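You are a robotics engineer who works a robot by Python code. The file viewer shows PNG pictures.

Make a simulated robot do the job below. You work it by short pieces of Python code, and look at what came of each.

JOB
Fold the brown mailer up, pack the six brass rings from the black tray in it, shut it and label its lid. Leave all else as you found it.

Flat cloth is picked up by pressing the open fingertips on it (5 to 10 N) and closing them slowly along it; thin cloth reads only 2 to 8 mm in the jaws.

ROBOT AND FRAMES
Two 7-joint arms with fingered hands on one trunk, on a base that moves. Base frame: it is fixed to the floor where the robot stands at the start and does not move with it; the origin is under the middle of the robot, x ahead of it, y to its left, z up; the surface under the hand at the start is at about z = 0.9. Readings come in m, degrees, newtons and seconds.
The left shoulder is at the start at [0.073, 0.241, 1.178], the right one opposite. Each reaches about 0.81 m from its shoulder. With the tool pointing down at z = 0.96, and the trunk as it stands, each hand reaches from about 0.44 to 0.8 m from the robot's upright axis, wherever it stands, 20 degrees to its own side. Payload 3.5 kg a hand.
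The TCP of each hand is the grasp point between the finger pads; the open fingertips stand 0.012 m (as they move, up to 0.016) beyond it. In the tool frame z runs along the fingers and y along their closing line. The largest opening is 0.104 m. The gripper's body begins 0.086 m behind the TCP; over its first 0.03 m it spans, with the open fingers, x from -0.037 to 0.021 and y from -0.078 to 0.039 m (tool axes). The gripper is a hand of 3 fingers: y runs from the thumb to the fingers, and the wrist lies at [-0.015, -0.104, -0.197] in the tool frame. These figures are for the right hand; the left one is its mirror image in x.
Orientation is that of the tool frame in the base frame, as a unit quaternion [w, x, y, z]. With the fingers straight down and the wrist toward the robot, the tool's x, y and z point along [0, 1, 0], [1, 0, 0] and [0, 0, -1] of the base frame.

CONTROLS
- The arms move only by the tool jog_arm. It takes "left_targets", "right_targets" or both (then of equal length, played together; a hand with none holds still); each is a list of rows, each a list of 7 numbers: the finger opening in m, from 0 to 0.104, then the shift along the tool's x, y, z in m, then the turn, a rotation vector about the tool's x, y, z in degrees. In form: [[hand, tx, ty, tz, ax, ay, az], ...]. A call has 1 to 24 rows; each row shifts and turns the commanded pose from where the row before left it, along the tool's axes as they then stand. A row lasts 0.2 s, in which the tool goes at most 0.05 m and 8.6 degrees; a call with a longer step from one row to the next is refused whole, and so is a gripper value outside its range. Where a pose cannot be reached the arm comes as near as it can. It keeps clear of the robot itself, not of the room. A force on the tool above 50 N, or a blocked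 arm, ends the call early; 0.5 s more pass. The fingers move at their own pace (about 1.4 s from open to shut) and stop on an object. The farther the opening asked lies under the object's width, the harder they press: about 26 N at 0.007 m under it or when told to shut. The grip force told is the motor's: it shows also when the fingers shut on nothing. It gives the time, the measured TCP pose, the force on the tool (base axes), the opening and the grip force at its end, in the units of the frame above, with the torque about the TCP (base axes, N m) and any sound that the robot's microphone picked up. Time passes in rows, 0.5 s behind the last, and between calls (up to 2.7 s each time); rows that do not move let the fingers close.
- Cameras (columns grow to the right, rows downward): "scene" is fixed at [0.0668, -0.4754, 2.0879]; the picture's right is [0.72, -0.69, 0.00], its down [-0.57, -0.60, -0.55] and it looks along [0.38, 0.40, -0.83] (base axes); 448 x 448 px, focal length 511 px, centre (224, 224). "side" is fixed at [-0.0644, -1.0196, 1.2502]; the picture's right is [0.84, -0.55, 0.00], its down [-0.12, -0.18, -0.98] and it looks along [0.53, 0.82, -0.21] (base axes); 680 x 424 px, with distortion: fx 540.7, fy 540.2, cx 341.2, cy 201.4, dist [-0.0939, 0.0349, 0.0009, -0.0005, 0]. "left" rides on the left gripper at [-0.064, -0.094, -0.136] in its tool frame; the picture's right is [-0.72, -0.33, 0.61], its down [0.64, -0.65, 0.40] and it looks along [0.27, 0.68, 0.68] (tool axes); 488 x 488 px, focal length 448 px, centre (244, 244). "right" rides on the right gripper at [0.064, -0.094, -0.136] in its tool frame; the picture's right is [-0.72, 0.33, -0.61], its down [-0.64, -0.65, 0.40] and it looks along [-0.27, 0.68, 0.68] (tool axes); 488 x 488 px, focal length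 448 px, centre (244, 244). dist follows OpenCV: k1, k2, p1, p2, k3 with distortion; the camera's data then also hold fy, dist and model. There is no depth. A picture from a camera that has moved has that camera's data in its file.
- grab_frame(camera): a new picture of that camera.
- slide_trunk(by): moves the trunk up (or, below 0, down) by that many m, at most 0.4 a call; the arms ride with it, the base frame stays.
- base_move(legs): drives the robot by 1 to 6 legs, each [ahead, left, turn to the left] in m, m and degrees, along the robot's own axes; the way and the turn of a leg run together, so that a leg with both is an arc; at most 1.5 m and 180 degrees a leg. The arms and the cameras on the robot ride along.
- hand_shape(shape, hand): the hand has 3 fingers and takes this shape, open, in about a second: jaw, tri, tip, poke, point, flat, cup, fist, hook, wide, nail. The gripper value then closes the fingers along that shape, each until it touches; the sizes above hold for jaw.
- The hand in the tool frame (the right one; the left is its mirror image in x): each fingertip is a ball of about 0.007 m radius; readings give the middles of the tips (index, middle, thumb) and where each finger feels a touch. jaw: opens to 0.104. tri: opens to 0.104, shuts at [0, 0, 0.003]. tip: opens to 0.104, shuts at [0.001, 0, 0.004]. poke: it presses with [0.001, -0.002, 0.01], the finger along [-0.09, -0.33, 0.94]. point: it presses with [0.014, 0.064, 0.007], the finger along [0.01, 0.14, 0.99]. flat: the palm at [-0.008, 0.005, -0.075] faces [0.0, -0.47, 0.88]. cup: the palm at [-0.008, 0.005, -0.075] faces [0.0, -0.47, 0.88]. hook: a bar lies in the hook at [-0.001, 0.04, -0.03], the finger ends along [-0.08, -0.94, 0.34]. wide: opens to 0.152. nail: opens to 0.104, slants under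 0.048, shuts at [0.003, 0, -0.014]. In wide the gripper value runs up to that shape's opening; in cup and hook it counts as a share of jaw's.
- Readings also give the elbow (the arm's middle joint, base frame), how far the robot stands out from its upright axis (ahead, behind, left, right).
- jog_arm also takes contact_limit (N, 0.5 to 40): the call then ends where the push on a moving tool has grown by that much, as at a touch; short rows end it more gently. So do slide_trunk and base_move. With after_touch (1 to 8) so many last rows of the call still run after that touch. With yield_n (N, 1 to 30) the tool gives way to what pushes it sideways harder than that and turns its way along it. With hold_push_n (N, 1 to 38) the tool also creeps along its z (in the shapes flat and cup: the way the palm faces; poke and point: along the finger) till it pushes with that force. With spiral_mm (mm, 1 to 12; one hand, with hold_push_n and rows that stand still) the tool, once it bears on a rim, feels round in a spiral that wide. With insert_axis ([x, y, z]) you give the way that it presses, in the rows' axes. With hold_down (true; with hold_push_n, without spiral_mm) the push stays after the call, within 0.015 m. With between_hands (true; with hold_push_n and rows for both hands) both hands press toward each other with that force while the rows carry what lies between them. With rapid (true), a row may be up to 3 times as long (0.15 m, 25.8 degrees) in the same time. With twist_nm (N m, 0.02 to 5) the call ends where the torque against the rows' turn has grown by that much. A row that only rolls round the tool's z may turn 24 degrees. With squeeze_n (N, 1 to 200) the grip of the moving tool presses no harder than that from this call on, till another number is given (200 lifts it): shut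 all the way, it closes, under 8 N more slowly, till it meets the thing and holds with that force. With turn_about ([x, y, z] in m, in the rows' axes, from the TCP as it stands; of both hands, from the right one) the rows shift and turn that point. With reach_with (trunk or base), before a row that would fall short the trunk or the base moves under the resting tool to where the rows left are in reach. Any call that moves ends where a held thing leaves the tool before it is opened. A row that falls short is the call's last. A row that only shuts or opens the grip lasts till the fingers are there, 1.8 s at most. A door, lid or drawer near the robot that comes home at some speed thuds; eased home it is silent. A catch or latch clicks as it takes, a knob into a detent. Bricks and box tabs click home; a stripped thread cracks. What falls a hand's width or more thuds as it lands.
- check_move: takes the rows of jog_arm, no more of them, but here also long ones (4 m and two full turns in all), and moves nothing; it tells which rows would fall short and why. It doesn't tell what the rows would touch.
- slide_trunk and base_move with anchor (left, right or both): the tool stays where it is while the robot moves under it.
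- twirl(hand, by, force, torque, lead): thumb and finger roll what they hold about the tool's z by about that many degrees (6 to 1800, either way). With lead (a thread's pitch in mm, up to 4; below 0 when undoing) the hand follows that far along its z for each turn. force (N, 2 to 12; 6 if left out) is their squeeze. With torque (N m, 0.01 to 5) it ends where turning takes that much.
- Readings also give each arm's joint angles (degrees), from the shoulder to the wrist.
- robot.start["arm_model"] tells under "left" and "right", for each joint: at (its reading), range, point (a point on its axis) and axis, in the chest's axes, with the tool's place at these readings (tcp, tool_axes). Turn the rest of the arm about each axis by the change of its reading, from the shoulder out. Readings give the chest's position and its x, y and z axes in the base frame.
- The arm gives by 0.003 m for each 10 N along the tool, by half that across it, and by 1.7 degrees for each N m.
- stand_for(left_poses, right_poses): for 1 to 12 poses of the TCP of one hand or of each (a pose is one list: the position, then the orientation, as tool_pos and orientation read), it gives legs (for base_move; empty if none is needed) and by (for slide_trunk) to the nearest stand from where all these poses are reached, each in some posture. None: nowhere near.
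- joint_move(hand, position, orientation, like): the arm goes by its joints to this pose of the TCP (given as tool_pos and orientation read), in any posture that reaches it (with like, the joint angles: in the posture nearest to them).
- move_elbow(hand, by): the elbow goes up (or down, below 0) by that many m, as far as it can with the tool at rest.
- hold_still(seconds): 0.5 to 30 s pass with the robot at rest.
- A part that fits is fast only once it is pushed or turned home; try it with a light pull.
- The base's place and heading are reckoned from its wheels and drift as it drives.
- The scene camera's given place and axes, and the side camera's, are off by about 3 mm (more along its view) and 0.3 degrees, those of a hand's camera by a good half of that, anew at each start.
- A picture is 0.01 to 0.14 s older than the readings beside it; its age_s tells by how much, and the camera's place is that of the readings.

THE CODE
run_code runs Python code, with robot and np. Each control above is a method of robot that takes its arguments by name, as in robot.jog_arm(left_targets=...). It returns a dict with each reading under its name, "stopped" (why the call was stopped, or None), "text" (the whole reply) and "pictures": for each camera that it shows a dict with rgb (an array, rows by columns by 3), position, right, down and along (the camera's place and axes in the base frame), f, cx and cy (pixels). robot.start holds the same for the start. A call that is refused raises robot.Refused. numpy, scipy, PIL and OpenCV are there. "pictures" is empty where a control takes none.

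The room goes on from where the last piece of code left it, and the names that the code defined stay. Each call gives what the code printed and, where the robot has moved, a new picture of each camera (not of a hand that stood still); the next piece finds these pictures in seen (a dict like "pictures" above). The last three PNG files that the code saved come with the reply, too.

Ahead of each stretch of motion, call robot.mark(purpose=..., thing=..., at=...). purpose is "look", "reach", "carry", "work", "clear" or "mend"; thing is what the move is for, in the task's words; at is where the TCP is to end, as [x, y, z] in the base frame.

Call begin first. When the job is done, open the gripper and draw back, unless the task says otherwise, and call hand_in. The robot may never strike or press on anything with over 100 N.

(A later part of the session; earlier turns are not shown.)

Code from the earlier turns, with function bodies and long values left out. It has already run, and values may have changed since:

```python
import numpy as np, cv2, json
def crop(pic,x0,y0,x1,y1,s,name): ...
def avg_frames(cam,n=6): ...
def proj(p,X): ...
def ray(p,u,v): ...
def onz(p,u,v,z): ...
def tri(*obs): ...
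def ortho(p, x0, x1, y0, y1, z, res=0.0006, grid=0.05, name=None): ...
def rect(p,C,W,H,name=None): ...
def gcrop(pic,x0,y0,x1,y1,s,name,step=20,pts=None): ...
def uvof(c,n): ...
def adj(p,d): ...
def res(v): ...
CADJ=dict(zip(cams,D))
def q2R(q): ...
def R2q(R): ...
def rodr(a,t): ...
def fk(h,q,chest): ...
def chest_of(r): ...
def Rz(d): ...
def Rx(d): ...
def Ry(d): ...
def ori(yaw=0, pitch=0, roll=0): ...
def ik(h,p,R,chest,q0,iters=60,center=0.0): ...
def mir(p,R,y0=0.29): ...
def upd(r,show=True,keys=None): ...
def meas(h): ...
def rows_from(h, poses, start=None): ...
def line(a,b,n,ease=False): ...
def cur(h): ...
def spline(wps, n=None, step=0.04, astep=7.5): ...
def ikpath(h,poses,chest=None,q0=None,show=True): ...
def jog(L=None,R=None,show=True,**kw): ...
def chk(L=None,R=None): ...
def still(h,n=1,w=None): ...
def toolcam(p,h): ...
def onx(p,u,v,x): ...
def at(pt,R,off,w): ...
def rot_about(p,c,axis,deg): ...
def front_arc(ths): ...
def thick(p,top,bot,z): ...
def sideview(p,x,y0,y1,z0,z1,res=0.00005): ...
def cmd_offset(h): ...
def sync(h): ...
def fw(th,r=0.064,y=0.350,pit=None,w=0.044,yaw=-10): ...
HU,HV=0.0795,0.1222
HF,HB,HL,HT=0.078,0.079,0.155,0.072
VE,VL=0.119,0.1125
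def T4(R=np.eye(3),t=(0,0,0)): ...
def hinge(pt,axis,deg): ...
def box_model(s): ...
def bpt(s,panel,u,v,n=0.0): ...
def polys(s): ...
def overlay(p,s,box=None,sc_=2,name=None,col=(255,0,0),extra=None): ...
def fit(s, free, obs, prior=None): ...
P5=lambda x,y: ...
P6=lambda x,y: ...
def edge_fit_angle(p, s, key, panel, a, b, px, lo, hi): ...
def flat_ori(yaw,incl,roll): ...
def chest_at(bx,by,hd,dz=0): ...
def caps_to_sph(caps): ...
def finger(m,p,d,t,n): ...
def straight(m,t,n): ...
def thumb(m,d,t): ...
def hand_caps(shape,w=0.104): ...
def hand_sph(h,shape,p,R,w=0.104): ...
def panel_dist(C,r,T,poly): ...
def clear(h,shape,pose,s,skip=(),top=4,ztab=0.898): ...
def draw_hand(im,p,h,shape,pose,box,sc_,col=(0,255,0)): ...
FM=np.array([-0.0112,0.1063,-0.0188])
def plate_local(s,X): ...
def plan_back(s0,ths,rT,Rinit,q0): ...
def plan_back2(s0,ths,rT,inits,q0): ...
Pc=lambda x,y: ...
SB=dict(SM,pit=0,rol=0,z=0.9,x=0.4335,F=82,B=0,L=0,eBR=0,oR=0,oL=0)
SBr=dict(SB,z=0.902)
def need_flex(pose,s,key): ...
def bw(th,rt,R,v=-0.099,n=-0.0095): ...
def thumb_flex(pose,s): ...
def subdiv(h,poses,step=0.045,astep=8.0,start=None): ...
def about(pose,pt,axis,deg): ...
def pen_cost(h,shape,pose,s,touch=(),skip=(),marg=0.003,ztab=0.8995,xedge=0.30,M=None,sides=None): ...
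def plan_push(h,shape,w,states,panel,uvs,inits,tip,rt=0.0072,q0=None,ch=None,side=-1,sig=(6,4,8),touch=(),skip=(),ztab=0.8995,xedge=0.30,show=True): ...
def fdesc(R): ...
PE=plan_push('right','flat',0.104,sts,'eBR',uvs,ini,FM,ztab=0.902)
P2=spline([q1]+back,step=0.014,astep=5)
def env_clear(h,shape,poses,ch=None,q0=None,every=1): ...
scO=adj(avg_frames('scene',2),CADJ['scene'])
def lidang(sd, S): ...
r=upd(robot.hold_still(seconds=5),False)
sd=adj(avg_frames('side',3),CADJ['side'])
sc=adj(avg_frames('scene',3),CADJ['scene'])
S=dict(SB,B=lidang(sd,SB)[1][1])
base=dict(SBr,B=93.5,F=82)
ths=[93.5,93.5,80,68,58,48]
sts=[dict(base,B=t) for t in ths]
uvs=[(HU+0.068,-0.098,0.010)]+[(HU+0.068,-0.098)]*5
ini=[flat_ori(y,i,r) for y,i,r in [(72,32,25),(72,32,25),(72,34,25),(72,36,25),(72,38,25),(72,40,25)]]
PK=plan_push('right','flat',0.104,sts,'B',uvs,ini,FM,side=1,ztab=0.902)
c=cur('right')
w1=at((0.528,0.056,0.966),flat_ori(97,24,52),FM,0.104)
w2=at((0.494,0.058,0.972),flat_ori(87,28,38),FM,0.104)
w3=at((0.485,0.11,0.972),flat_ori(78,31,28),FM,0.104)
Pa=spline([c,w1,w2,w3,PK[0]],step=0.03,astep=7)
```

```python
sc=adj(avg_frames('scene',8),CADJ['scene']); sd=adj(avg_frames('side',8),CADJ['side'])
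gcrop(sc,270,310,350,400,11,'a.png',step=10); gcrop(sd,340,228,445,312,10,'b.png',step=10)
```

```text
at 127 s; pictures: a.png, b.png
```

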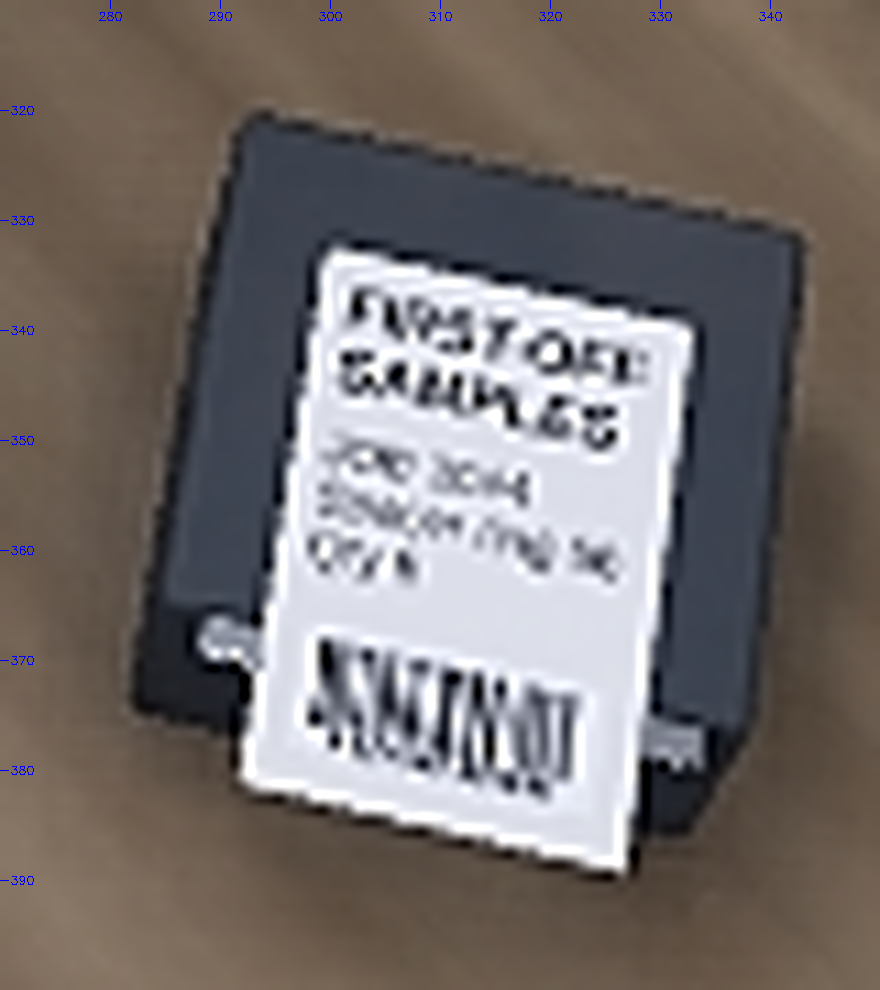

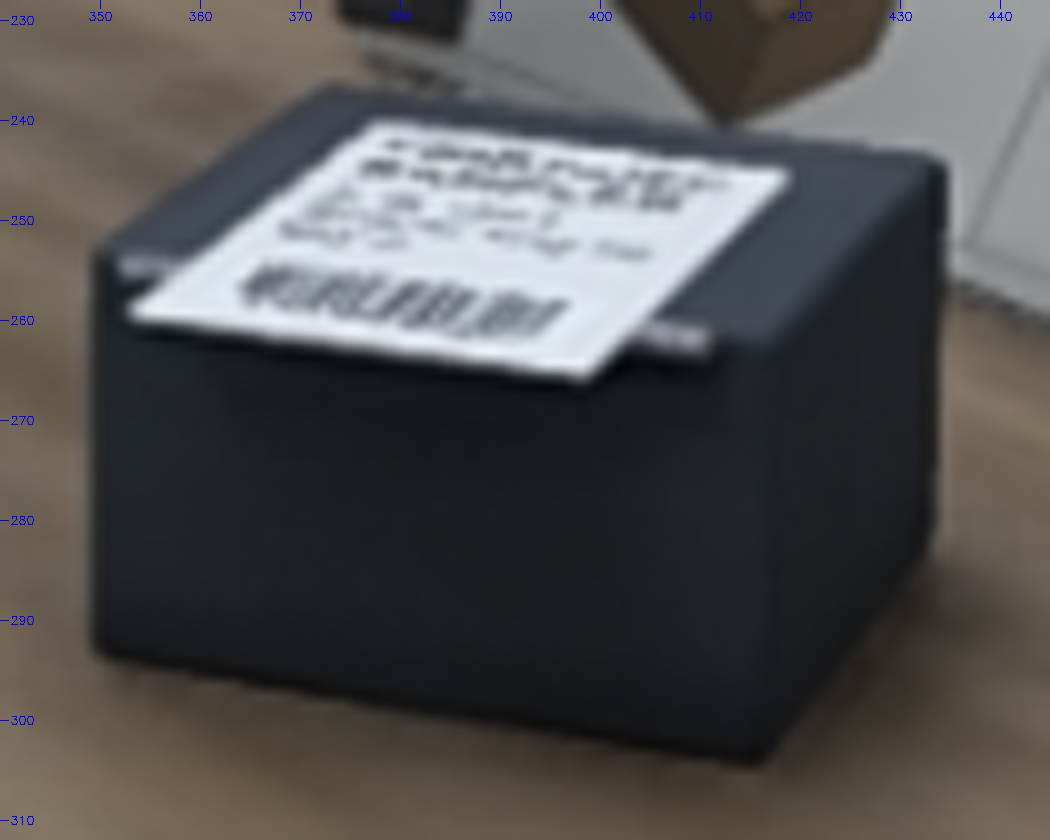

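```python
def c1(x,y): return (270+x/11,310+y/11)
def c2(x,y): return (340+x/10,228+y/10)
DIS={}
for n,a,b in [('dBL',(246,112),(330,85)),('dBR',(808,235),(948,160)),('dFL',(160,598),(92,248)),('dFR',(755,727),(775,342)),('bFL',(128,712),(92,655)),('bFR',(692,838),(768,768)),
              ('lBL',(323,246),(376,120)),('lBR',(696,325),(796,170)),('lFL',(236,786),(122,316)),('lFR',(630,878),(592,383))]:
    X,res=tri((sc,*c1(*a)),(sd,*c2(*b))); DIS[n]=X; print(n,np.round(X,4),res)
for a,b in (('lBL','lBR'),('lFL','lFR'),('lFL','lBL'),('lFR','lBR'),('dFL','dFR'),('dFL','dBL')):
    d=DIS[b]-DIS[a]; print(a,b,round(np.linalg.norm(d),4),round(np.degrees(np.arctan2(d[1],d[0])),1))
```

```text
dBL [ 0.509  -0.2502  0.9717] [array([ 0.1, -0.1]), array([-0.1,  0. ])]
dBR [ 0.5727 -0.3491  0.9721] [array([-0.4,  0. ]), array([ 0.6, -0.1])]
dFL [ 0.4179 -0.3083  0.9723] [array([-0.2,  0. ]), array([ 0.3, -0.1])]
dFR [ 0.4835 -0.4067  0.972 ] [array([-0.9,  0.1]), array([ 1.2, -0.3])]
bFL [ 0.4175 -0.3094  0.9004] [array([-0.2,  0. ]), array([ 0.3, -0.1])]
bFR [ 0.4832 -0.4084  0.9   ] [array([-0.6,  0.1]), array([ 0.9, -0.2])]
lBL [ 0.4967 -0.2816  0.975 ] [array([-0.2,  0. ]), array([ 0.2, -0. ])]
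lBR [ 0.5394 -0.346   0.975 ] [array([-0.3,  0. ]), array([ 0.4, -0.1])]
lFL [ 0.4    -0.3442  0.974 ] [array([-0.5,  0.1]), array([ 0.6, -0.1])]
lFR [ 0.4428 -0.4094  0.9736] [array([-0.4,  0.1]), array([ 0.6, -0.1])]
lBL lBR 0.0773 -56.4
lFL lFR 0.078 -56.7
lFL lBL 0.1151 32.9
lFR lBR 0.1155 33.3
dFL dFR 0.1183 -56.3
dFL dBL 0.1081 32.5
at 127 s; pictures: none, as the robot has not moved
```

```python
def env_clear(h,shape,poses,ch=None,q0=None,every=1):
    o=ikpath(h,poses,chest=ch,q0=q0,show=False)
    for i,(ps,(q,e,m,pts)) in enumerate(zip(poses,o)):
        if i%every and i!=len(poses)-1: continue
        C,r,n=hand_sph(h,shape,*ps)
        t=np.linspace(0,1,12)[:,None]; A=np.vstack([pts[1]+(pts[3]-pts[1])*t,pts[3]+(pts[5]-pts[3])*t]); C=np.vstack([C,A]); r=np.r_[r,[0.055]*12,[0.05]*12]
        nrm=np.array([-0.27,0,0.153]); nrm/=np.linalg.norm(nrm); dpl=(C-[0.677,0,0.9])@nrm; dy=np.maximum(np.maximum(C[:,1]+0.03,-0.45-C[:,1]),0); dzc=np.maximum(C[:,2]-1.18,0)
        dc=np.sqrt(np.maximum(dpl,0)**2+dy**2+dzc**2)-r
        Q=(C-[0.483,-0.337,0.9375])@Rz(33); dd=np.linalg.norm(np.maximum(np.abs(Q)-[0.070,0.060,0.038],0),axis=1)-r
        dt=np.where(C[:,0]>0.31,C[:,2]-0.9,np.hypot(C[:,0]-0.31,np.maximum(C[:,2]-0.9,0)))-r
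        print(i,np.round(ps[0],3),'card %.0f disp %.0f table(arm) %.0f'%(dc.min()*1e3,dd.min()*1e3,dt[-24:].min()*1e3),'e %.3f m %.0f'%(e,m),np.round(q).astype(int),'elb',np.round(pts[3],2),'wr',np.round(pts[5],2))
    return o[-1][0]
env_clear('right','flat',Pa[:6])
Pb=spline([PK[0]]+PK[1:5],step=0.008,astep=5); print(len(Pa),len(Pb))
c=chk(R=Pa+Pb)
if 'every row is in reach' in c['text']:
    robot.mark(purpose='mend',thing='mailer rear wall',at=[float(x) for x in PK[4][0]])
    r=jog(R=Pa+Pb+[Pb[-1]]*3); print(r['right_touch'],r['right_mean force'],r['left_mean force'])
    sd=adj(avg_frames('side',3),CADJ['side']); sc=adj(avg_frames('scene',3),CADJ['scene'])
    S=dict(SB,B=58); overlay(sc,S,(60,40,300,280),4,'b.png'); overlay(sd,S,(150,70,400,300),4,'c.png')
```

```text
0 [0.616 0.007 0.938] card 98 disp 70 table(arm) 97 e 0.000 m 21 [  50   51  -19   57  113  -94 -150] elb [ 0.31 -0.14  1.05] wr [ 0.59 -0.17  1.07]
1 [ 0.604 -0.017  0.939] card 124 disp 49 table(arm) 98 e 0.000 m 21 [  46   54  -15   61  111  -94 -142] elb [ 0.29 -0.15  1.05] wr [ 0.57 -0.19  1.08]
2 [ 0.589 -0.028  0.94 ] card 142 disp 33 table(arm) 100 e 0.000 m 25 [  40   57  -11   69  112  -90 -133] elb [ 0.27 -0.17  1.05] wr [ 0.55 -0.19  1.09]
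3 [ 0.567 -0.034  0.94 ] card 165 disp 37 table(arm) 108 e 0.000 m 29 [  30   60   -4   78  112  -86 -124] elb [ 0.25 -0.19  1.05] wr [ 0.52 -0.19  1.09]
4 [ 0.543 -0.038  0.941] card 189 disp 60 table(arm) 116 e 0.000 m 33 [  20   63    3   87  112  -82 -114] elb [ 0.22 -0.2   1.05] wr [ 0.5  -0.19  1.1 ]
5 [ 0.523 -0.037  0.941] card 208 disp 87 table(arm) 123 e 0.000 m 36 [  11   64   10   94  110  -79 -105] elb [ 0.2  -0.21  1.06] wr [ 0.47 -0.18  1.11]
10 7
every row is in reach
t 131.2 stopped None
  left [0.3605, 0.2608, 0.9058] F [-1.8, 2.1, 22.0] w 0.1033 0.1 q [95, -2, -107, 121, 37, -94, 112]
  right [0.5345, 0.0595, 0.942] F [-0.3, -0.9, 0.8] w 0.0001 0.1 q [40, 69, -29, 109, 91, -63, -56]
  extra {'left_mean force': [-3.19, 1.97, 22.87], 'left_still pressing with': 22, 'left_touch': [None, [0.0097, 0.063, 0.011], None], 'right_mean force': [-0.7, -0.27, 0.28], 'right_touch': [None, [-0.0158, 0.1091, -0.0203], None], "right joints allow a turn about the tool's z of": [130.0, -160.0]}
   right meas-cmd mm [ 1.8 -1.1 -0.8] deg [ 0.4 -0.   0.3] tips [[0.012, 0.0951, -0.0247], [-0.0115, 0.1086, -0.0258], [0.0405, 0.056, -0.0473]]
[None, [-0.0158, 0.1091, -0.0203], None] [-0.7, -0.27, 0.28] [-3.19, 1.97, 22.87]
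at 131 s; pictures: scene, right, side, b.png, c.png
```

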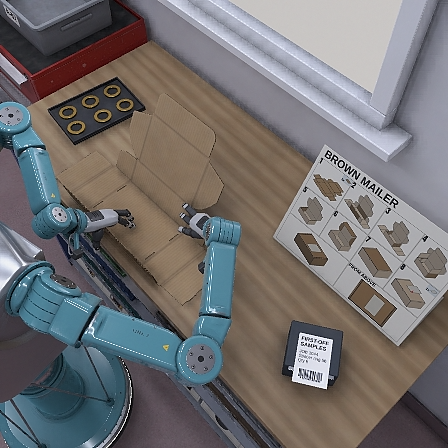

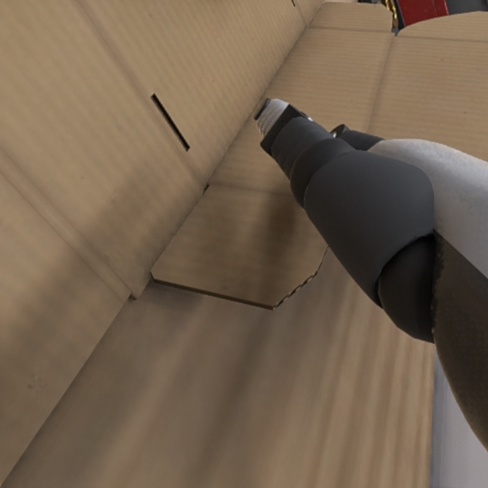

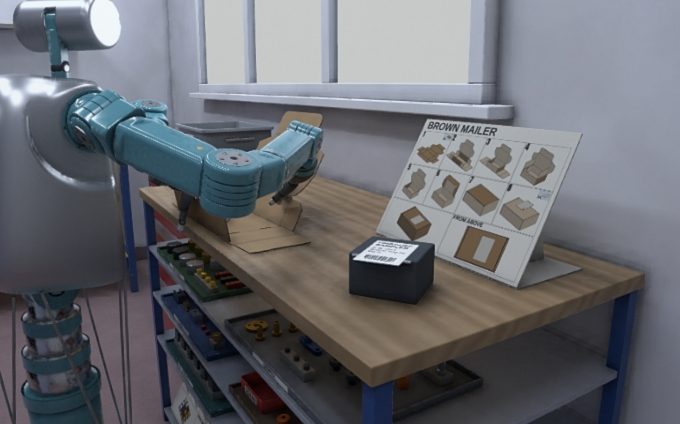

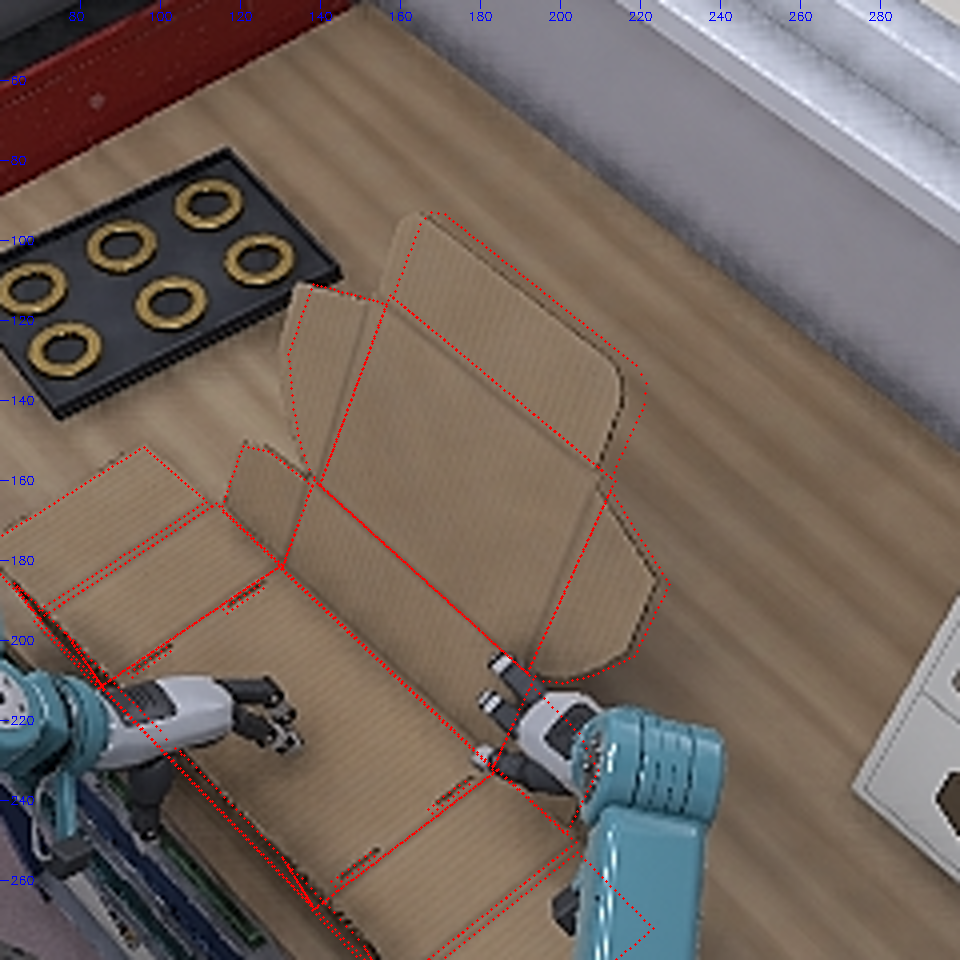

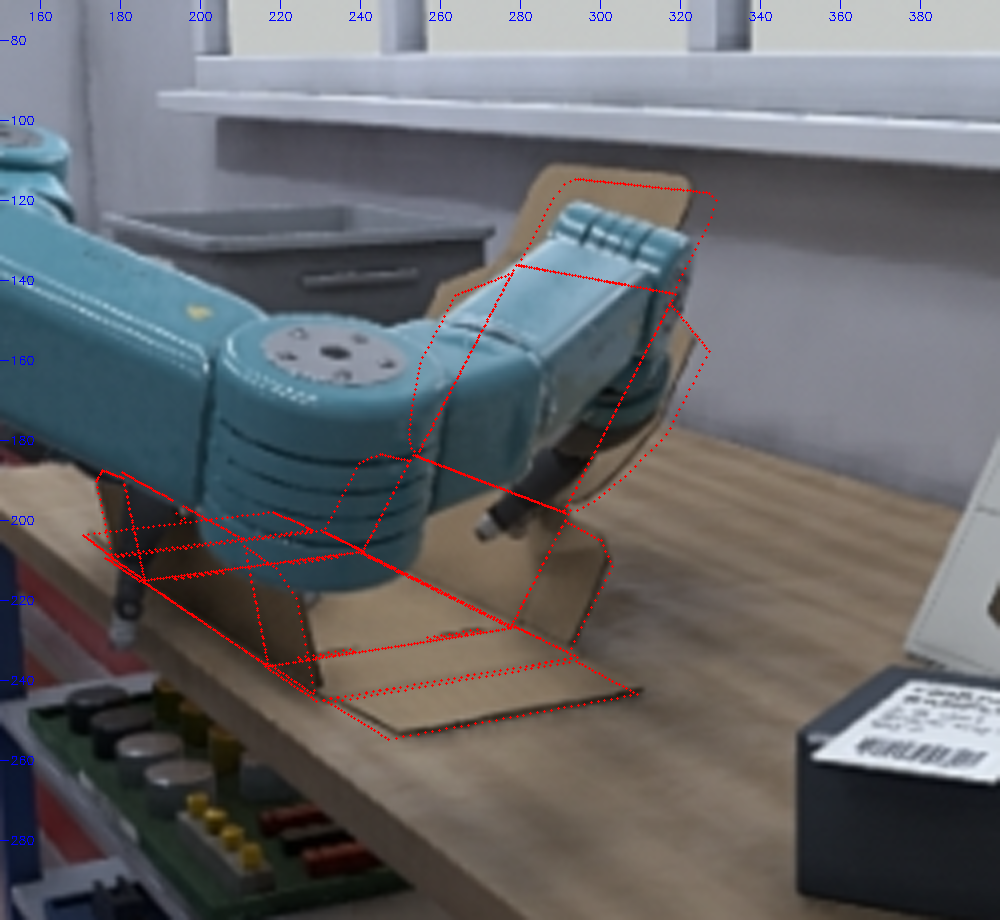

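```python
w4=at((0.488,0.135,0.962),flat_ori(78,38,22),FM,0.104)
Pc=spline([cur('right'),PK[3],PK[2],PK[1],w4],step=0.011,astep=5); print(len(Pc))
robot.mark(purpose='clear',thing='mailer rear wall',at=[float(x) for x in w4[0]])
r=jog(R=Pc)
sd=adj(avg_frames('side',3),CADJ['side']); sc=adj(avg_frames('scene',3),CADJ['scene'])
S=dict(SB,B=88); overlay(sc,S,(60,40,300,280),4,'b.png'); overlay(sd,S,(150,70,400,300),4,'c.png')
```

```text
7
t 133.0 stopped None
  left [0.3604, 0.2608, 0.9058] F [-3.1, 2.0, 22.6] w 0.1033 0.0 q [95, -2, -107, 121, 37, -94, 112]
  right [0.4859, 0.0266, 0.9438] F [-1.2, 0.6, 0.1] w 0.0001 0.0 q [27, 83, -23, 114, 107, -56, -67]
  extra {'left_still pressing with': 22, 'left_touch': [None, [0.0092, 0.0621, 0.0112], None], "right joints allow a turn about the tool's z of": [30.0, -160.0]}
   right meas-cmd mm [-0.5 -1.9  2.9] deg [0.5 0.2 0.3] tips [[0.012, 0.0951, -0.0247], [-0.0108, 0.1059, -0.019], [0.0405, 0.056, -0.0473]]
at 133 s; pictures: scene, right, side, b.png, c.png
```

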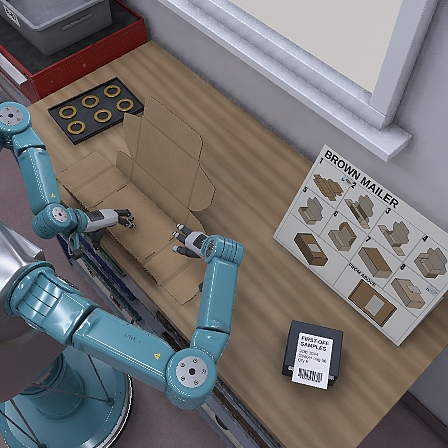

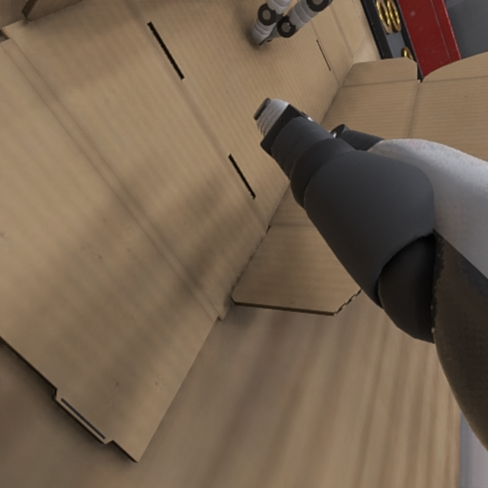

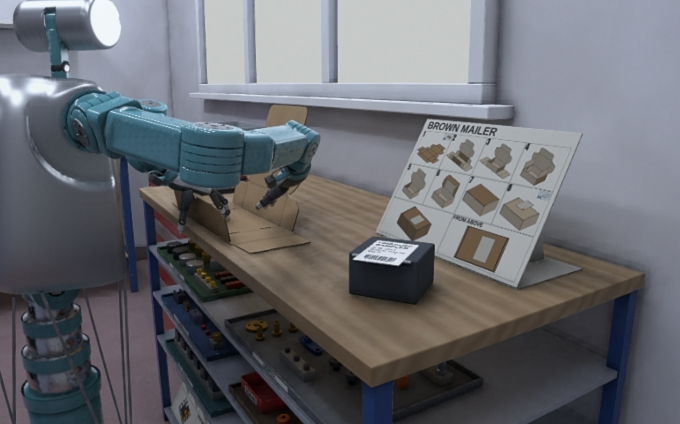

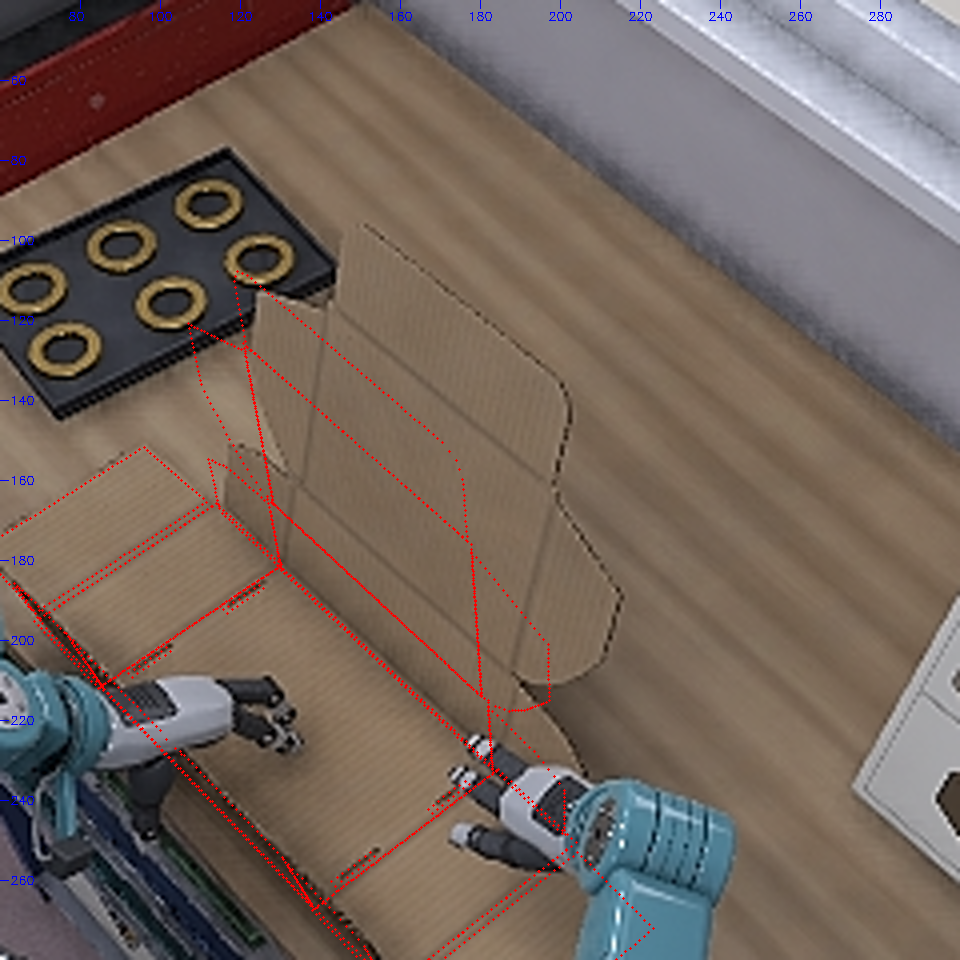

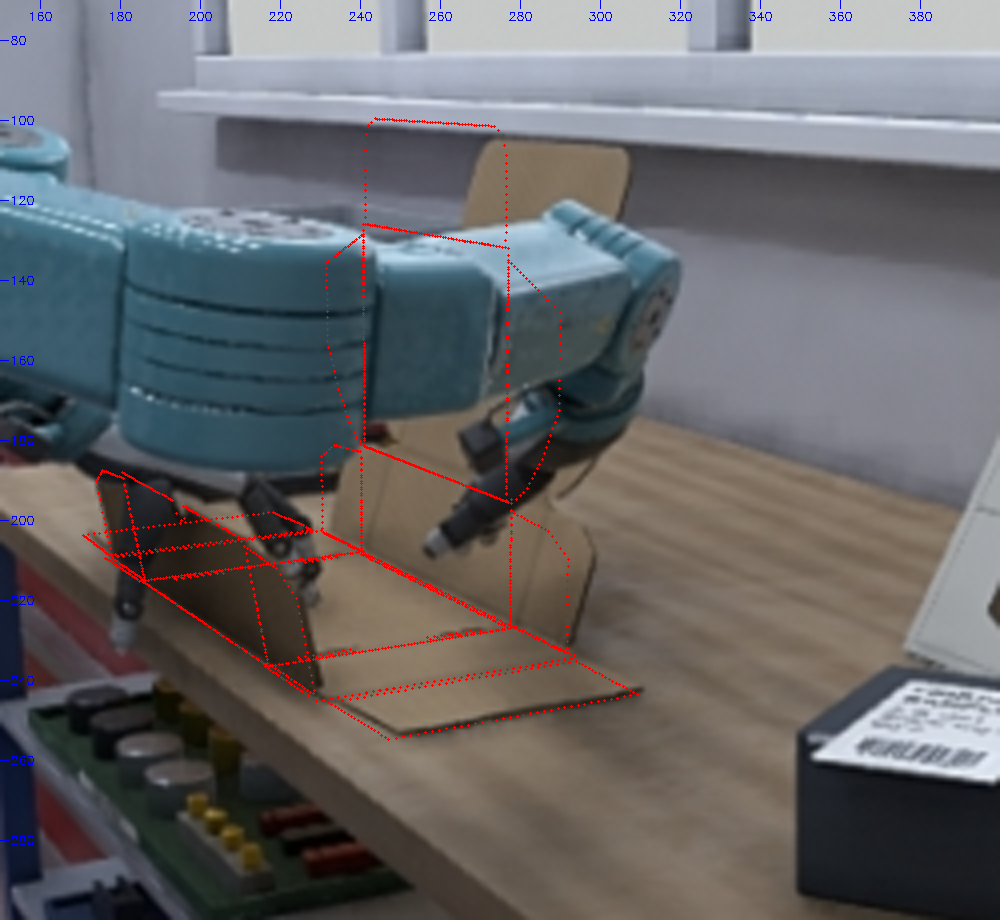

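```python
def tuckang(sd,S,x0=255,x1=330):
    g=sd['rgb'].astype(float); out=[]
    for v in (110,113,116):
        row=(g[v,:,0]-g[v,:,2]); seg=row[x0:x1]; i=np.argmax(seg[:-1]-seg[1:]); out.append((x0+i+0.5,v))
    return out,edge_fit_angle(sd,S,'B','T',(HU+HB+HL,-0.109),(HU+HB+HL+0.055,-0.109),out,60,110)
sd=adj(avg_frames('side',3),CADJ['side']); print(tuckang(sd,SB))
base=dict(SBr,B=71,F=82)
ths=[71,71,79,87]
PN=plan_push('right','flat',0.104,[dict(base,B=t) for t in ths],'B',[(HU+0.066,-0.108,0.008)]+[(HU+0.066,-0.108)]*3,
             [flat_ori(y,i,r) for y,i,r in [(100,26,55),(100,26,55),(100,26,55),(100,26,55)]],FM,ztab=0.902,sig=(4,3,5))
print([fdesc(p[1]) for p in PN])
b87=dict(base,B=87)
angs=[0,0,30,60,90,110,126]
uvs=[(HU+0.038,-(VE+0.056),0.008)]+[(HU+0.038,-(VE+0.056))]*2+[(HU+0.04,-(VE+0.056))]*4
ini=[flat_ori(y,i,r) for y,i,r in [(102,34,55),(102,34,55),(100,33,55),(96,32,50),(90,30,45),(83,28,40),(76,26,35)]]
PE=plan_push('right','flat',0.104,[dict(b87,eBR=a) for a in angs],'eBR',uvs,ini,FM,ztab=0.902,sig=(4,3,6))
print([fdesc(p[1]) for p in PE])
```

```text
([(np.float64(306.5), 110), (np.float64(307.5), 113), (np.float64(306.5), 116)], (np.float64(0.5909863547604062), np.float64(71.25)))
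c 0.1 dx [-0.  -0.   0.2] rot 1 p [0.626 0.083 0.937] e 0.000 m 29 [  52   45  -23   67  105  -86 -135] [(3, 'eBR', 'i1'), (8, 'B', 'm2'), (8, 'dR', 'm1')]
c 4.5 dx [ 0.  -0.   2.5] rot 8 p [0.629 0.093 0.94 ] e 0.000 m 24 [  56   43  -24   61  106  -91 -143] [(2, 'eBR', 'i3'), (3, 'B', 'm3'), (5, 'dR', 'm2')]
c 7.1 dx [-0.  -0.   3.2] rot 10 p [0.623 0.094 0.948] e 0.000 m 25 [  54   44  -24   66  106  -90 -142] [(2, 'eBR', 'i3'), (3, 'B', 'm3'), (7, 'dR', 'm2')]
c 10.5 dx [-0. -0.  4.] rot 12 p [0.617 0.096 0.953] e 0.000 m 25 [  54   45  -25   68  107  -90 -142] [(1, 'eBR', 'i3'), (4, 'B', 'm3'), (9, 'L', 'm3')]
[(101, 26, 55), (106, 24, 59), (106, 26, 61), (107, 27, 62)]
c 0.0 dx [0. 0. 0.] rot 0 p [0.609 0.016 0.93 ] e 0.000 m 27 [  50   55  -26   70  106  -88 -139] [(2, 'eBR', 'i3'), (20, 'oR', 'i3'), (22, 'sR', 'i3')]
c 1.2 dx [-0.  -2.4  0.5] rot 3 p [0.605 0.017 0.933] e 0.000 m 26 [  52   56  -29   70  107  -89 -140] [(-1, 'eBR', 'i3'), (20, 'oR', 'i3'), (21, 'sR', 'i3')]
c 0.0 dx [0. 0. 0.] rot 0 p [0.569 0.017 0.93 ] e 0.000 m 31 [  35   59  -14   84  107  -84 -132] [(0, 'eBR', 'm3'), (19, 'iR', 'th3'), (20, 'oR', 'i3')]
c 0.0 dx [0. 0. 0.] rot 0 p [0.535 0.026 0.927] e 0.000 m 37 [  23   60   -5   96  106  -78 -120] [(0, 'eBR', 'm3'), (23, 'iR', 'th3'), (24, 'oR', 'i3')]
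c 0.0 dx [0. 0. 0.] rot 0 p [0.509 0.045 0.921] e 0.000 m 37 [  12   60    2  107  103  -71 -106] [(0, 'eBR', 'm3'), (23, 'oR', 'th3'), (23, 'sR', 'th3')]
c 0.0 dx [0. 0. 0.] rot 0 p [0.492 0.059 0.914] e 0.000 m 29 [  4  59   6 115  98 -64 -92] [(0, 'eBR', 'm3'), (23, 'oR', 'th3'), (26, 'floor', 'i3')]
c 0.0 dx [0. 0. 0.] rot 0 p [0.478 0.071 0.907] e 0.000 m 23 [ -2  58   8 121  91 -58 -79] [(0, 'eBR', 'm3'), (23, 'oR', 'th3'), (26, 'floor', 'i3')]
[(102, 34, 55), (105, 36, 56), (100, 33, 55), (96, 32, 50), (90, 30, 45), (83, 28, 40), (76, 26, 35)]
at 133 s; pictures: none, as the robot has not moved
```

```python
sq=[(71,0,0.056,0.046,0.010),(71,0,0.056,0.046,0),(80,22,0.057,0.046,0),(87,45,0.056,0.047,0),(87,72,0.046,0.052,0),(87,100,0.035,0.058,0),(87,126,0.032,0.060,0)]
ini=[flat_ori(y,i,r) for y,i,r in [(104,26,55),(104,26,55),(103,26,55),(100,26,55),(94,27,50),(86,28,42),(76,27,35)]]
PE=plan_push('right','flat',0.104,[dict(base,B=b,eBR=a) for b,a,*_ in sq],'eBR',[(HU+h,-(VE+p),g) for b,a,h,p,g in sq],ini,FM,ztab=0.902,sig=(4,3,6))
print([fdesc(p[1]) for p in PE]); print([np.round(p[0]+p[1]@FM,3) for p in PE])
c=cur('right')
w1=at((0.497,0.075,0.964),flat_ori(86,34,30),FM,0.104)
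w2=at((0.522,0.054,0.964),flat_ori(93,32,38),FM,0.104)
w3=at((0.553,0.064,0.958),flat_ori(100,29,48),FM,0.104)
Pa=spline([c,w1,w2,w3,PE[0]],step=0.03,astep=7)
for p in Pa: print(np.round(p[0]+p[1]@FM,3),clear('right','flat',p,base,top=3))
Pb=spline(PE,step=0.016,astep=6); print(len(Pa),len(Pb))
env_clear('right','flat',Pa+Pb,every=2); chk(R=Pa+Pb)
```

```text
c 0.0 dx [0. 0. 0.] rot 0 p [0.628 0.03  0.927] e 0.000 m 21 [  57   47  -25   54  107  -94 -146] [(8, 'eBR', 'i3'), (22, 'table', 'th3'), (35, 'oR', 'i3')]
c 0.4 dx [-0.  -0.   0.6] rot 3 p [0.622 0.034 0.932] e 0.000 m 20 [  55   48  -24   56  108  -95 -148] [(0, 'eBR', 'i3'), (24, 'table', 'th3'), (33, 'oR', 'i3')]
c 0.0 dx [0. 0. 0.] rot 0 p [0.592 0.029 0.938] e 0.000 m 24 [  44   53  -17   71  110  -91 -138] [(0, 'eBR', 'm3'), (29, 'iR', 'th3'), (33, 'table', 'th3')]
c 0.0 dx [0. 0. 0.] rot 0 p [0.563 0.032 0.938] e 0.000 m 29 [  32   54   -8   84  109  -86 -132] [(0, 'eBR', 'm3'), (28, 'iR', 'th3'), (32, 'table', 'th3')]
c 0.0 dx [0. 0. 0.] rot 0 p [0.53  0.037 0.926] e 0.000 m 37 [  18   56    1   98  106  -78 -119] [(0, 'eBR', 'm3'), (23, 'iR', 'th3'), (23, 'sR', 'th3')]
c 0.0 dx [0. 0. 0.] rot 0 p [0.496 0.052 0.91 ] e 0.000 m 33 [  5  58   6 111 100 -68 -99] [(0, 'eBR', 'm3'), (17, 'oR', 'th3'), (21, 'table', 'th3')]
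c 0.0 dx [0. 0. 0.] rot 0 p [0.475 0.073 0.901] e 0.000 m 23 [ -2  58   7 121  90 -57 -78] [(0, 'eBR', 'm3'), (16, 'oR', 'th3'), (19, 'floor', 'i3')]
[(104, 26, 55), (105, 26, 57), (103, 26, 55), (100, 26, 55), (94, 27, 50), (86, 28, 42), (76, 27, 35)]
[array([0.547, 0.1  , 0.948]), array([0.539, 0.1  , 0.951]), array([0.512, 0.1  , 0.959]), array([0.488, 0.107, 0.958]), array([0.468, 0.122, 0.949]), array([0.455, 0.148, 0.939]), array([0.461, 0.175, 0.936])]
[0.49  0.102 0.963] [(33, 'eBR', 'm3'), (51, 'oR', 'i3'), (52, 'B', 'm3')]
[0.495 0.079 0.964] [(28, 'eBR', 'm3'), (51, 'iR', 'i3'), (51, 'oR', 'i3')]
[0.505 0.065 0.964] [(19, 'eBR', 'm3'), (50, 'iR', 'i3'), (50, 'sR', 'i3')]
[0.52  0.055 0.964] [(13, 'eBR', 'm3'), (48, 'iR', 'i3'), (52, 'sR', 'i3')]
[0.537 0.054 0.963] [(11, 'eBR', 'm3'), (45, 'iR', 'th3'), (49, 'table', 'th3')]
[0.552 0.061 0.96 ] [(16, 'eBR', 'm3'), (42, 'table', 'th3'), (46, 'iR', 'th3')]
[0.552 0.074 0.955] [(12, 'eBR', 'm3'), (33, 'table', 'th3'), (43, 'iR', 'th3')]
[0.547 0.1   0.948] [(8, 'eBR', 'i3'), (22, 'table', 'th3'), (35, 'oR', 'i3')]
8 12
0 [ 0.5   -0.003  0.939] card 222 disp 151 table(arm) 178 e 0.000 m 37 [ 19  85 -17 107 116 -57 -85] elb [ 0.21 -0.24  1.15] wr [ 0.46 -0.12  1.13]
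2 [ 0.539 -0.035  0.939] card 190 disp 86 table(arm) 143 e 0.000 m 37 [  25   69   -9   90  111  -78 -104] elb [ 0.23 -0.21  1.08] wr [ 0.5  -0.16  1.12]
4 [ 0.592 -0.036  0.939] card 139 disp 48 table(arm) 119 e 0.000 m 25 [  47   59  -20   69  109  -90 -124] elb [ 0.28 -0.17  1.07] wr [ 0.56 -0.18  1.11]
6 [ 0.626 -0.003  0.933] card 101 disp 82 table(arm) 116 e 0.000 m 21 [  58   51  -27   54  108  -94 -142] elb [ 0.32 -0.14  1.07] wr [ 0.6  -0.16  1.09]
8 [0.616 0.033 0.934] card 97 disp 97 table(arm) 100 e 0.000 m 22 [  53   49  -23   60  109  -93 -145] elb [ 0.32 -0.13  1.05] wr [ 0.6  -0.14  1.08]
10 [0.586 0.029 0.938] card 134 disp 86 table(arm) 91 e 0.000 m 26 [  42   54  -16   74  110  -89 -137] elb [ 0.28 -0.16  1.04] wr [ 0.56 -0.14  1.08]
12 [0.555 0.033 0.936] card 168 disp 86 table(arm) 90 e 0.000 m 31 [  29   56   -6   87  110  -84 -129] elb [ 0.25 -0.17  1.03] wr [ 0.52 -0.13  1.08]
14 [0.527 0.037 0.925] card 193 disp 108 table(arm) 90 e 0.000 m 38 [  17   57    1   99  106  -77 -118] elb [ 0.22 -0.19  1.02] wr [ 0.48 -0.12  1.08]
16 [0.501 0.049 0.913] card 216 disp 133 table(arm) 92 e 0.000 m 35 [   7   57    6  109  101  -69 -103] elb [ 0.19 -0.19  1.02] wr [ 0.45 -0.1   1.07]
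18 [0.482 0.064 0.904] card 234 disp 160 table(arm) 94 e 0.000 m 26 [  0  57   8 118  94 -61 -87] elb [ 0.17 -0.2   1.02] wr [ 0.42 -0.08  1.07]
19 [0.475 0.073 0.901] card 242 disp 175 table(arm) 95 e 0.000 m 23 [ -2  57   7 121  89 -58 -78] elb [ 0.16 -0.2   1.02] wr [ 0.4  -0.06  1.06]
every row is in reach
at 133 s; pictures: scene, side
```

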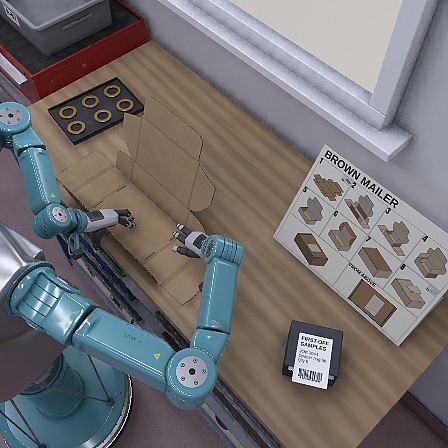

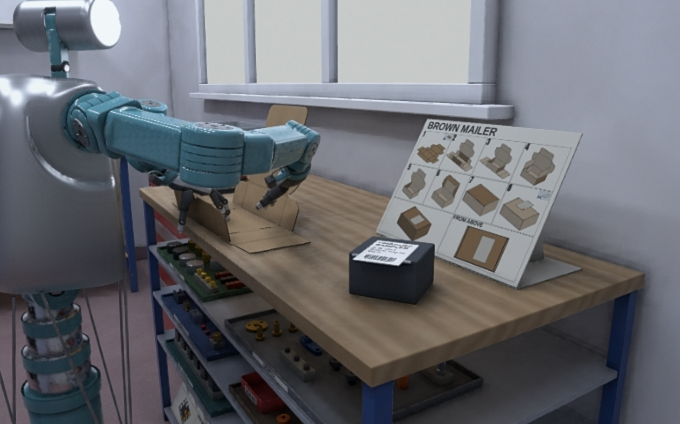

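```python
robot.mark(purpose='reach',thing='mailer rear right ear',at=[float(x) for x in PE[0][0]])
r=jog(R=Pa,show=False); print(r['stopped'])
if not r['stopped']:
    robot.mark(purpose='work',thing='mailer rear right ear',at=[float(x) for x in PE[-1][0]])
    r=jog(R=Pb[:6]); print(r.get('right_touch'))
sd=adj(avg_frames('side',3),CADJ['side']); sc=adj(avg_frames('scene',3),CADJ['scene'])
o=tuckang(sd,SB); print(o)
S=dict(SB,B=o[1][1],eBR=62); overlay(sc,S,(60,60,300,300),4,'b.png'); overlay(avg_frames('right',2),dict(S,z=0.902),None,2,'c.png')
```

```text
None
t 136.7 stopped None
  left [0.3599, 0.2609, 0.9069] F [-2.8, 1.9, 22.2] w 0.1036 0.1 q [95, -2, -106, 121, 37, -94, 112]
  right [0.5432, 0.0316, 0.9302] F [2.2, -1.8, -0.6] w 0.0001 0.0 q [26, 65, -13, 92, 118, -72, -128]
  extra {'left_still pressing with': 22, 'left_touch': [None, [0.0097, 0.0617, 0.0114], None], 'right_touch': [None, [-0.0128, 0.1124, -0.0158], None], "right joints allow a turn about the tool's z of": [140.0, -100.0]}
   right meas-cmd mm [ 2.1 -3.  -0.5] deg [ 0.7  0.2 -0. ] tips [[0.012, 0.0951, -0.0247], [-0.0123, 0.1035, -0.0183], [0.0405, 0.056, -0.0473]]
[None, [-0.0128, 0.1124, -0.0158], None]
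([(np.float64(269.5), 110), (np.float64(270.5), 113), (np.float64(270.5), 116)], (np.float64(0.35234946434862074), np.float64(91.5)))
at 137 s; pictures: scene, right, side, b.png, c.png
```

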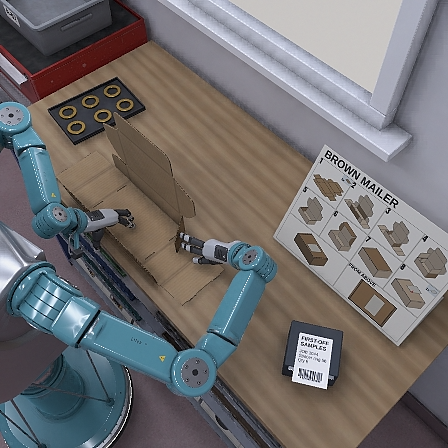

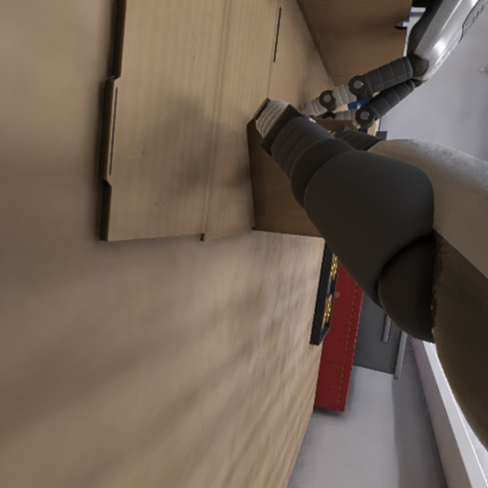

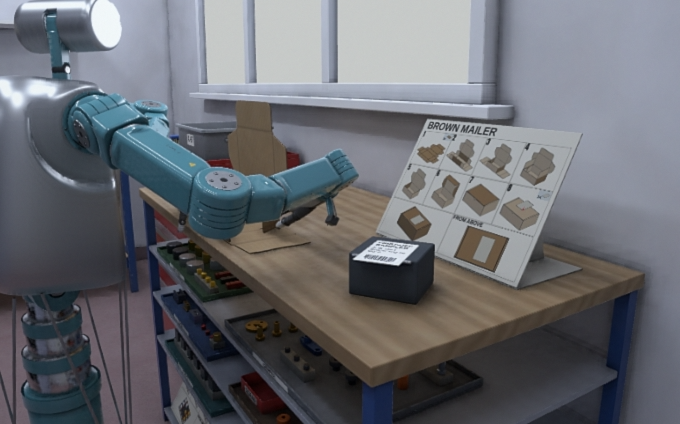

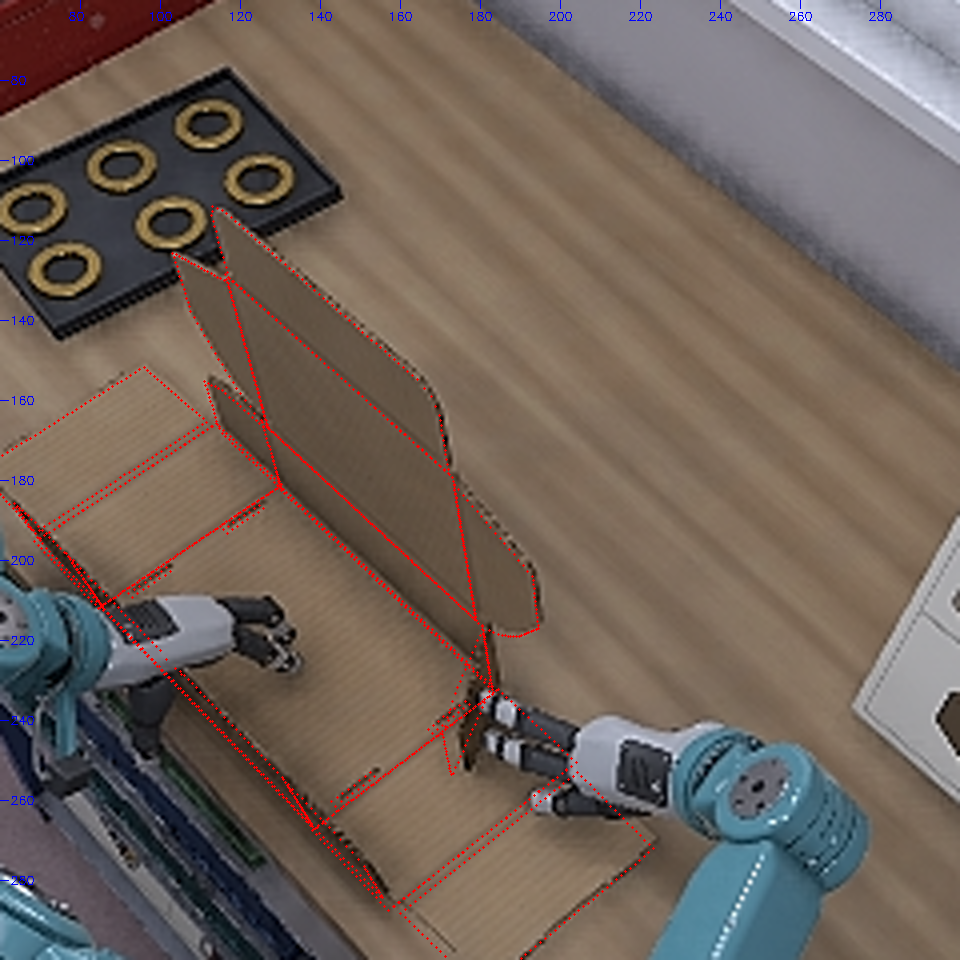

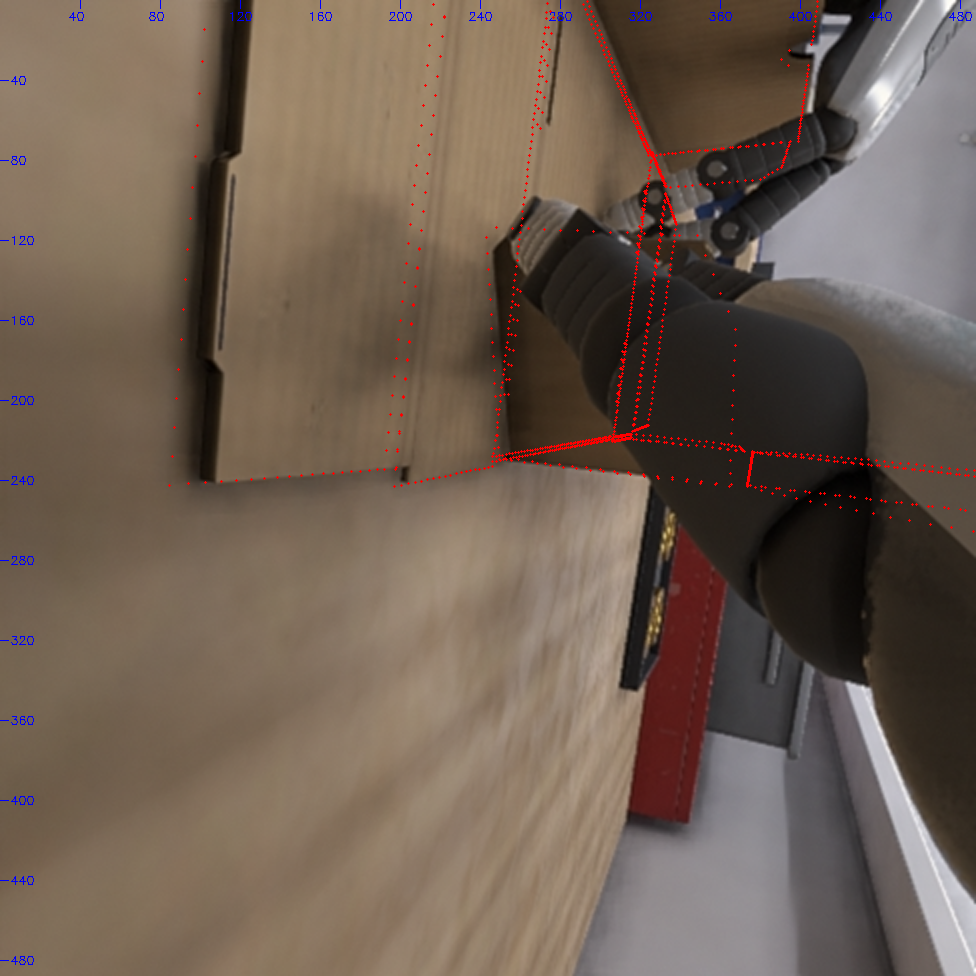

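```python
Pb2=[(p[0]+np.array([-0.003,0.005,0])*min(1,(i+1)/3),p[1],p[2]) for i,p in enumerate(Pb[6:])]
r=jog(R=Pb2); print(r.get('right_touch'))
sd=adj(avg_frames('side',2),CADJ['side']); sc=adj(avg_frames('scene',3),CADJ['scene'])
o=tuckang(sd,SB); print(o)
S=dict(SB,B=o[1][1],eBR=126); overlay(sc,S,(110,170,230,290),8,'b.png'); overlay(avg_frames('right',2),dict(S,z=0.902),None,2,'c.png')
```

```text
t 138.4 stopped None
  left [0.3594, 0.2607, 0.9067] F [-3.5, 1.7, 21.7] w 0.1036 0.0 q [96, -2, -106, 121, 38, -94, 112]
  right [0.4712, 0.0766, 0.901] F [-0.2, -0.3, -0.3] w 0.0001 0.0 q [1, 83, -13, 122, 107, -30, -82]
  extra {'left_still pressing with': 22, 'left_touch': [None, [0.0104, 0.0621, 0.0107], None], 'right_touch': [None, [-0.0155, 0.1155, -0.0192], None], "right joints allow a turn about the tool's z of": [110.0, -210.0]}
   right meas-cmd mm [-0.4 -1.4  0.1] deg [0.5 0.3 0.1] tips [[0.012, 0.0951, -0.0247], [-0.0116, 0.1068, -0.0198], [0.0405, 0.056, -0.0473]]
[None, [-0.0155, 0.1155, -0.0192], None]
([(np.float64(279.5), 110), (np.float64(279.5), 113), (np.float64(279.5), 116)], (np.float64(0.10565326679516295), np.float64(86.5)))
at 138 s; pictures: scene, right, side, b.png, c.png
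```

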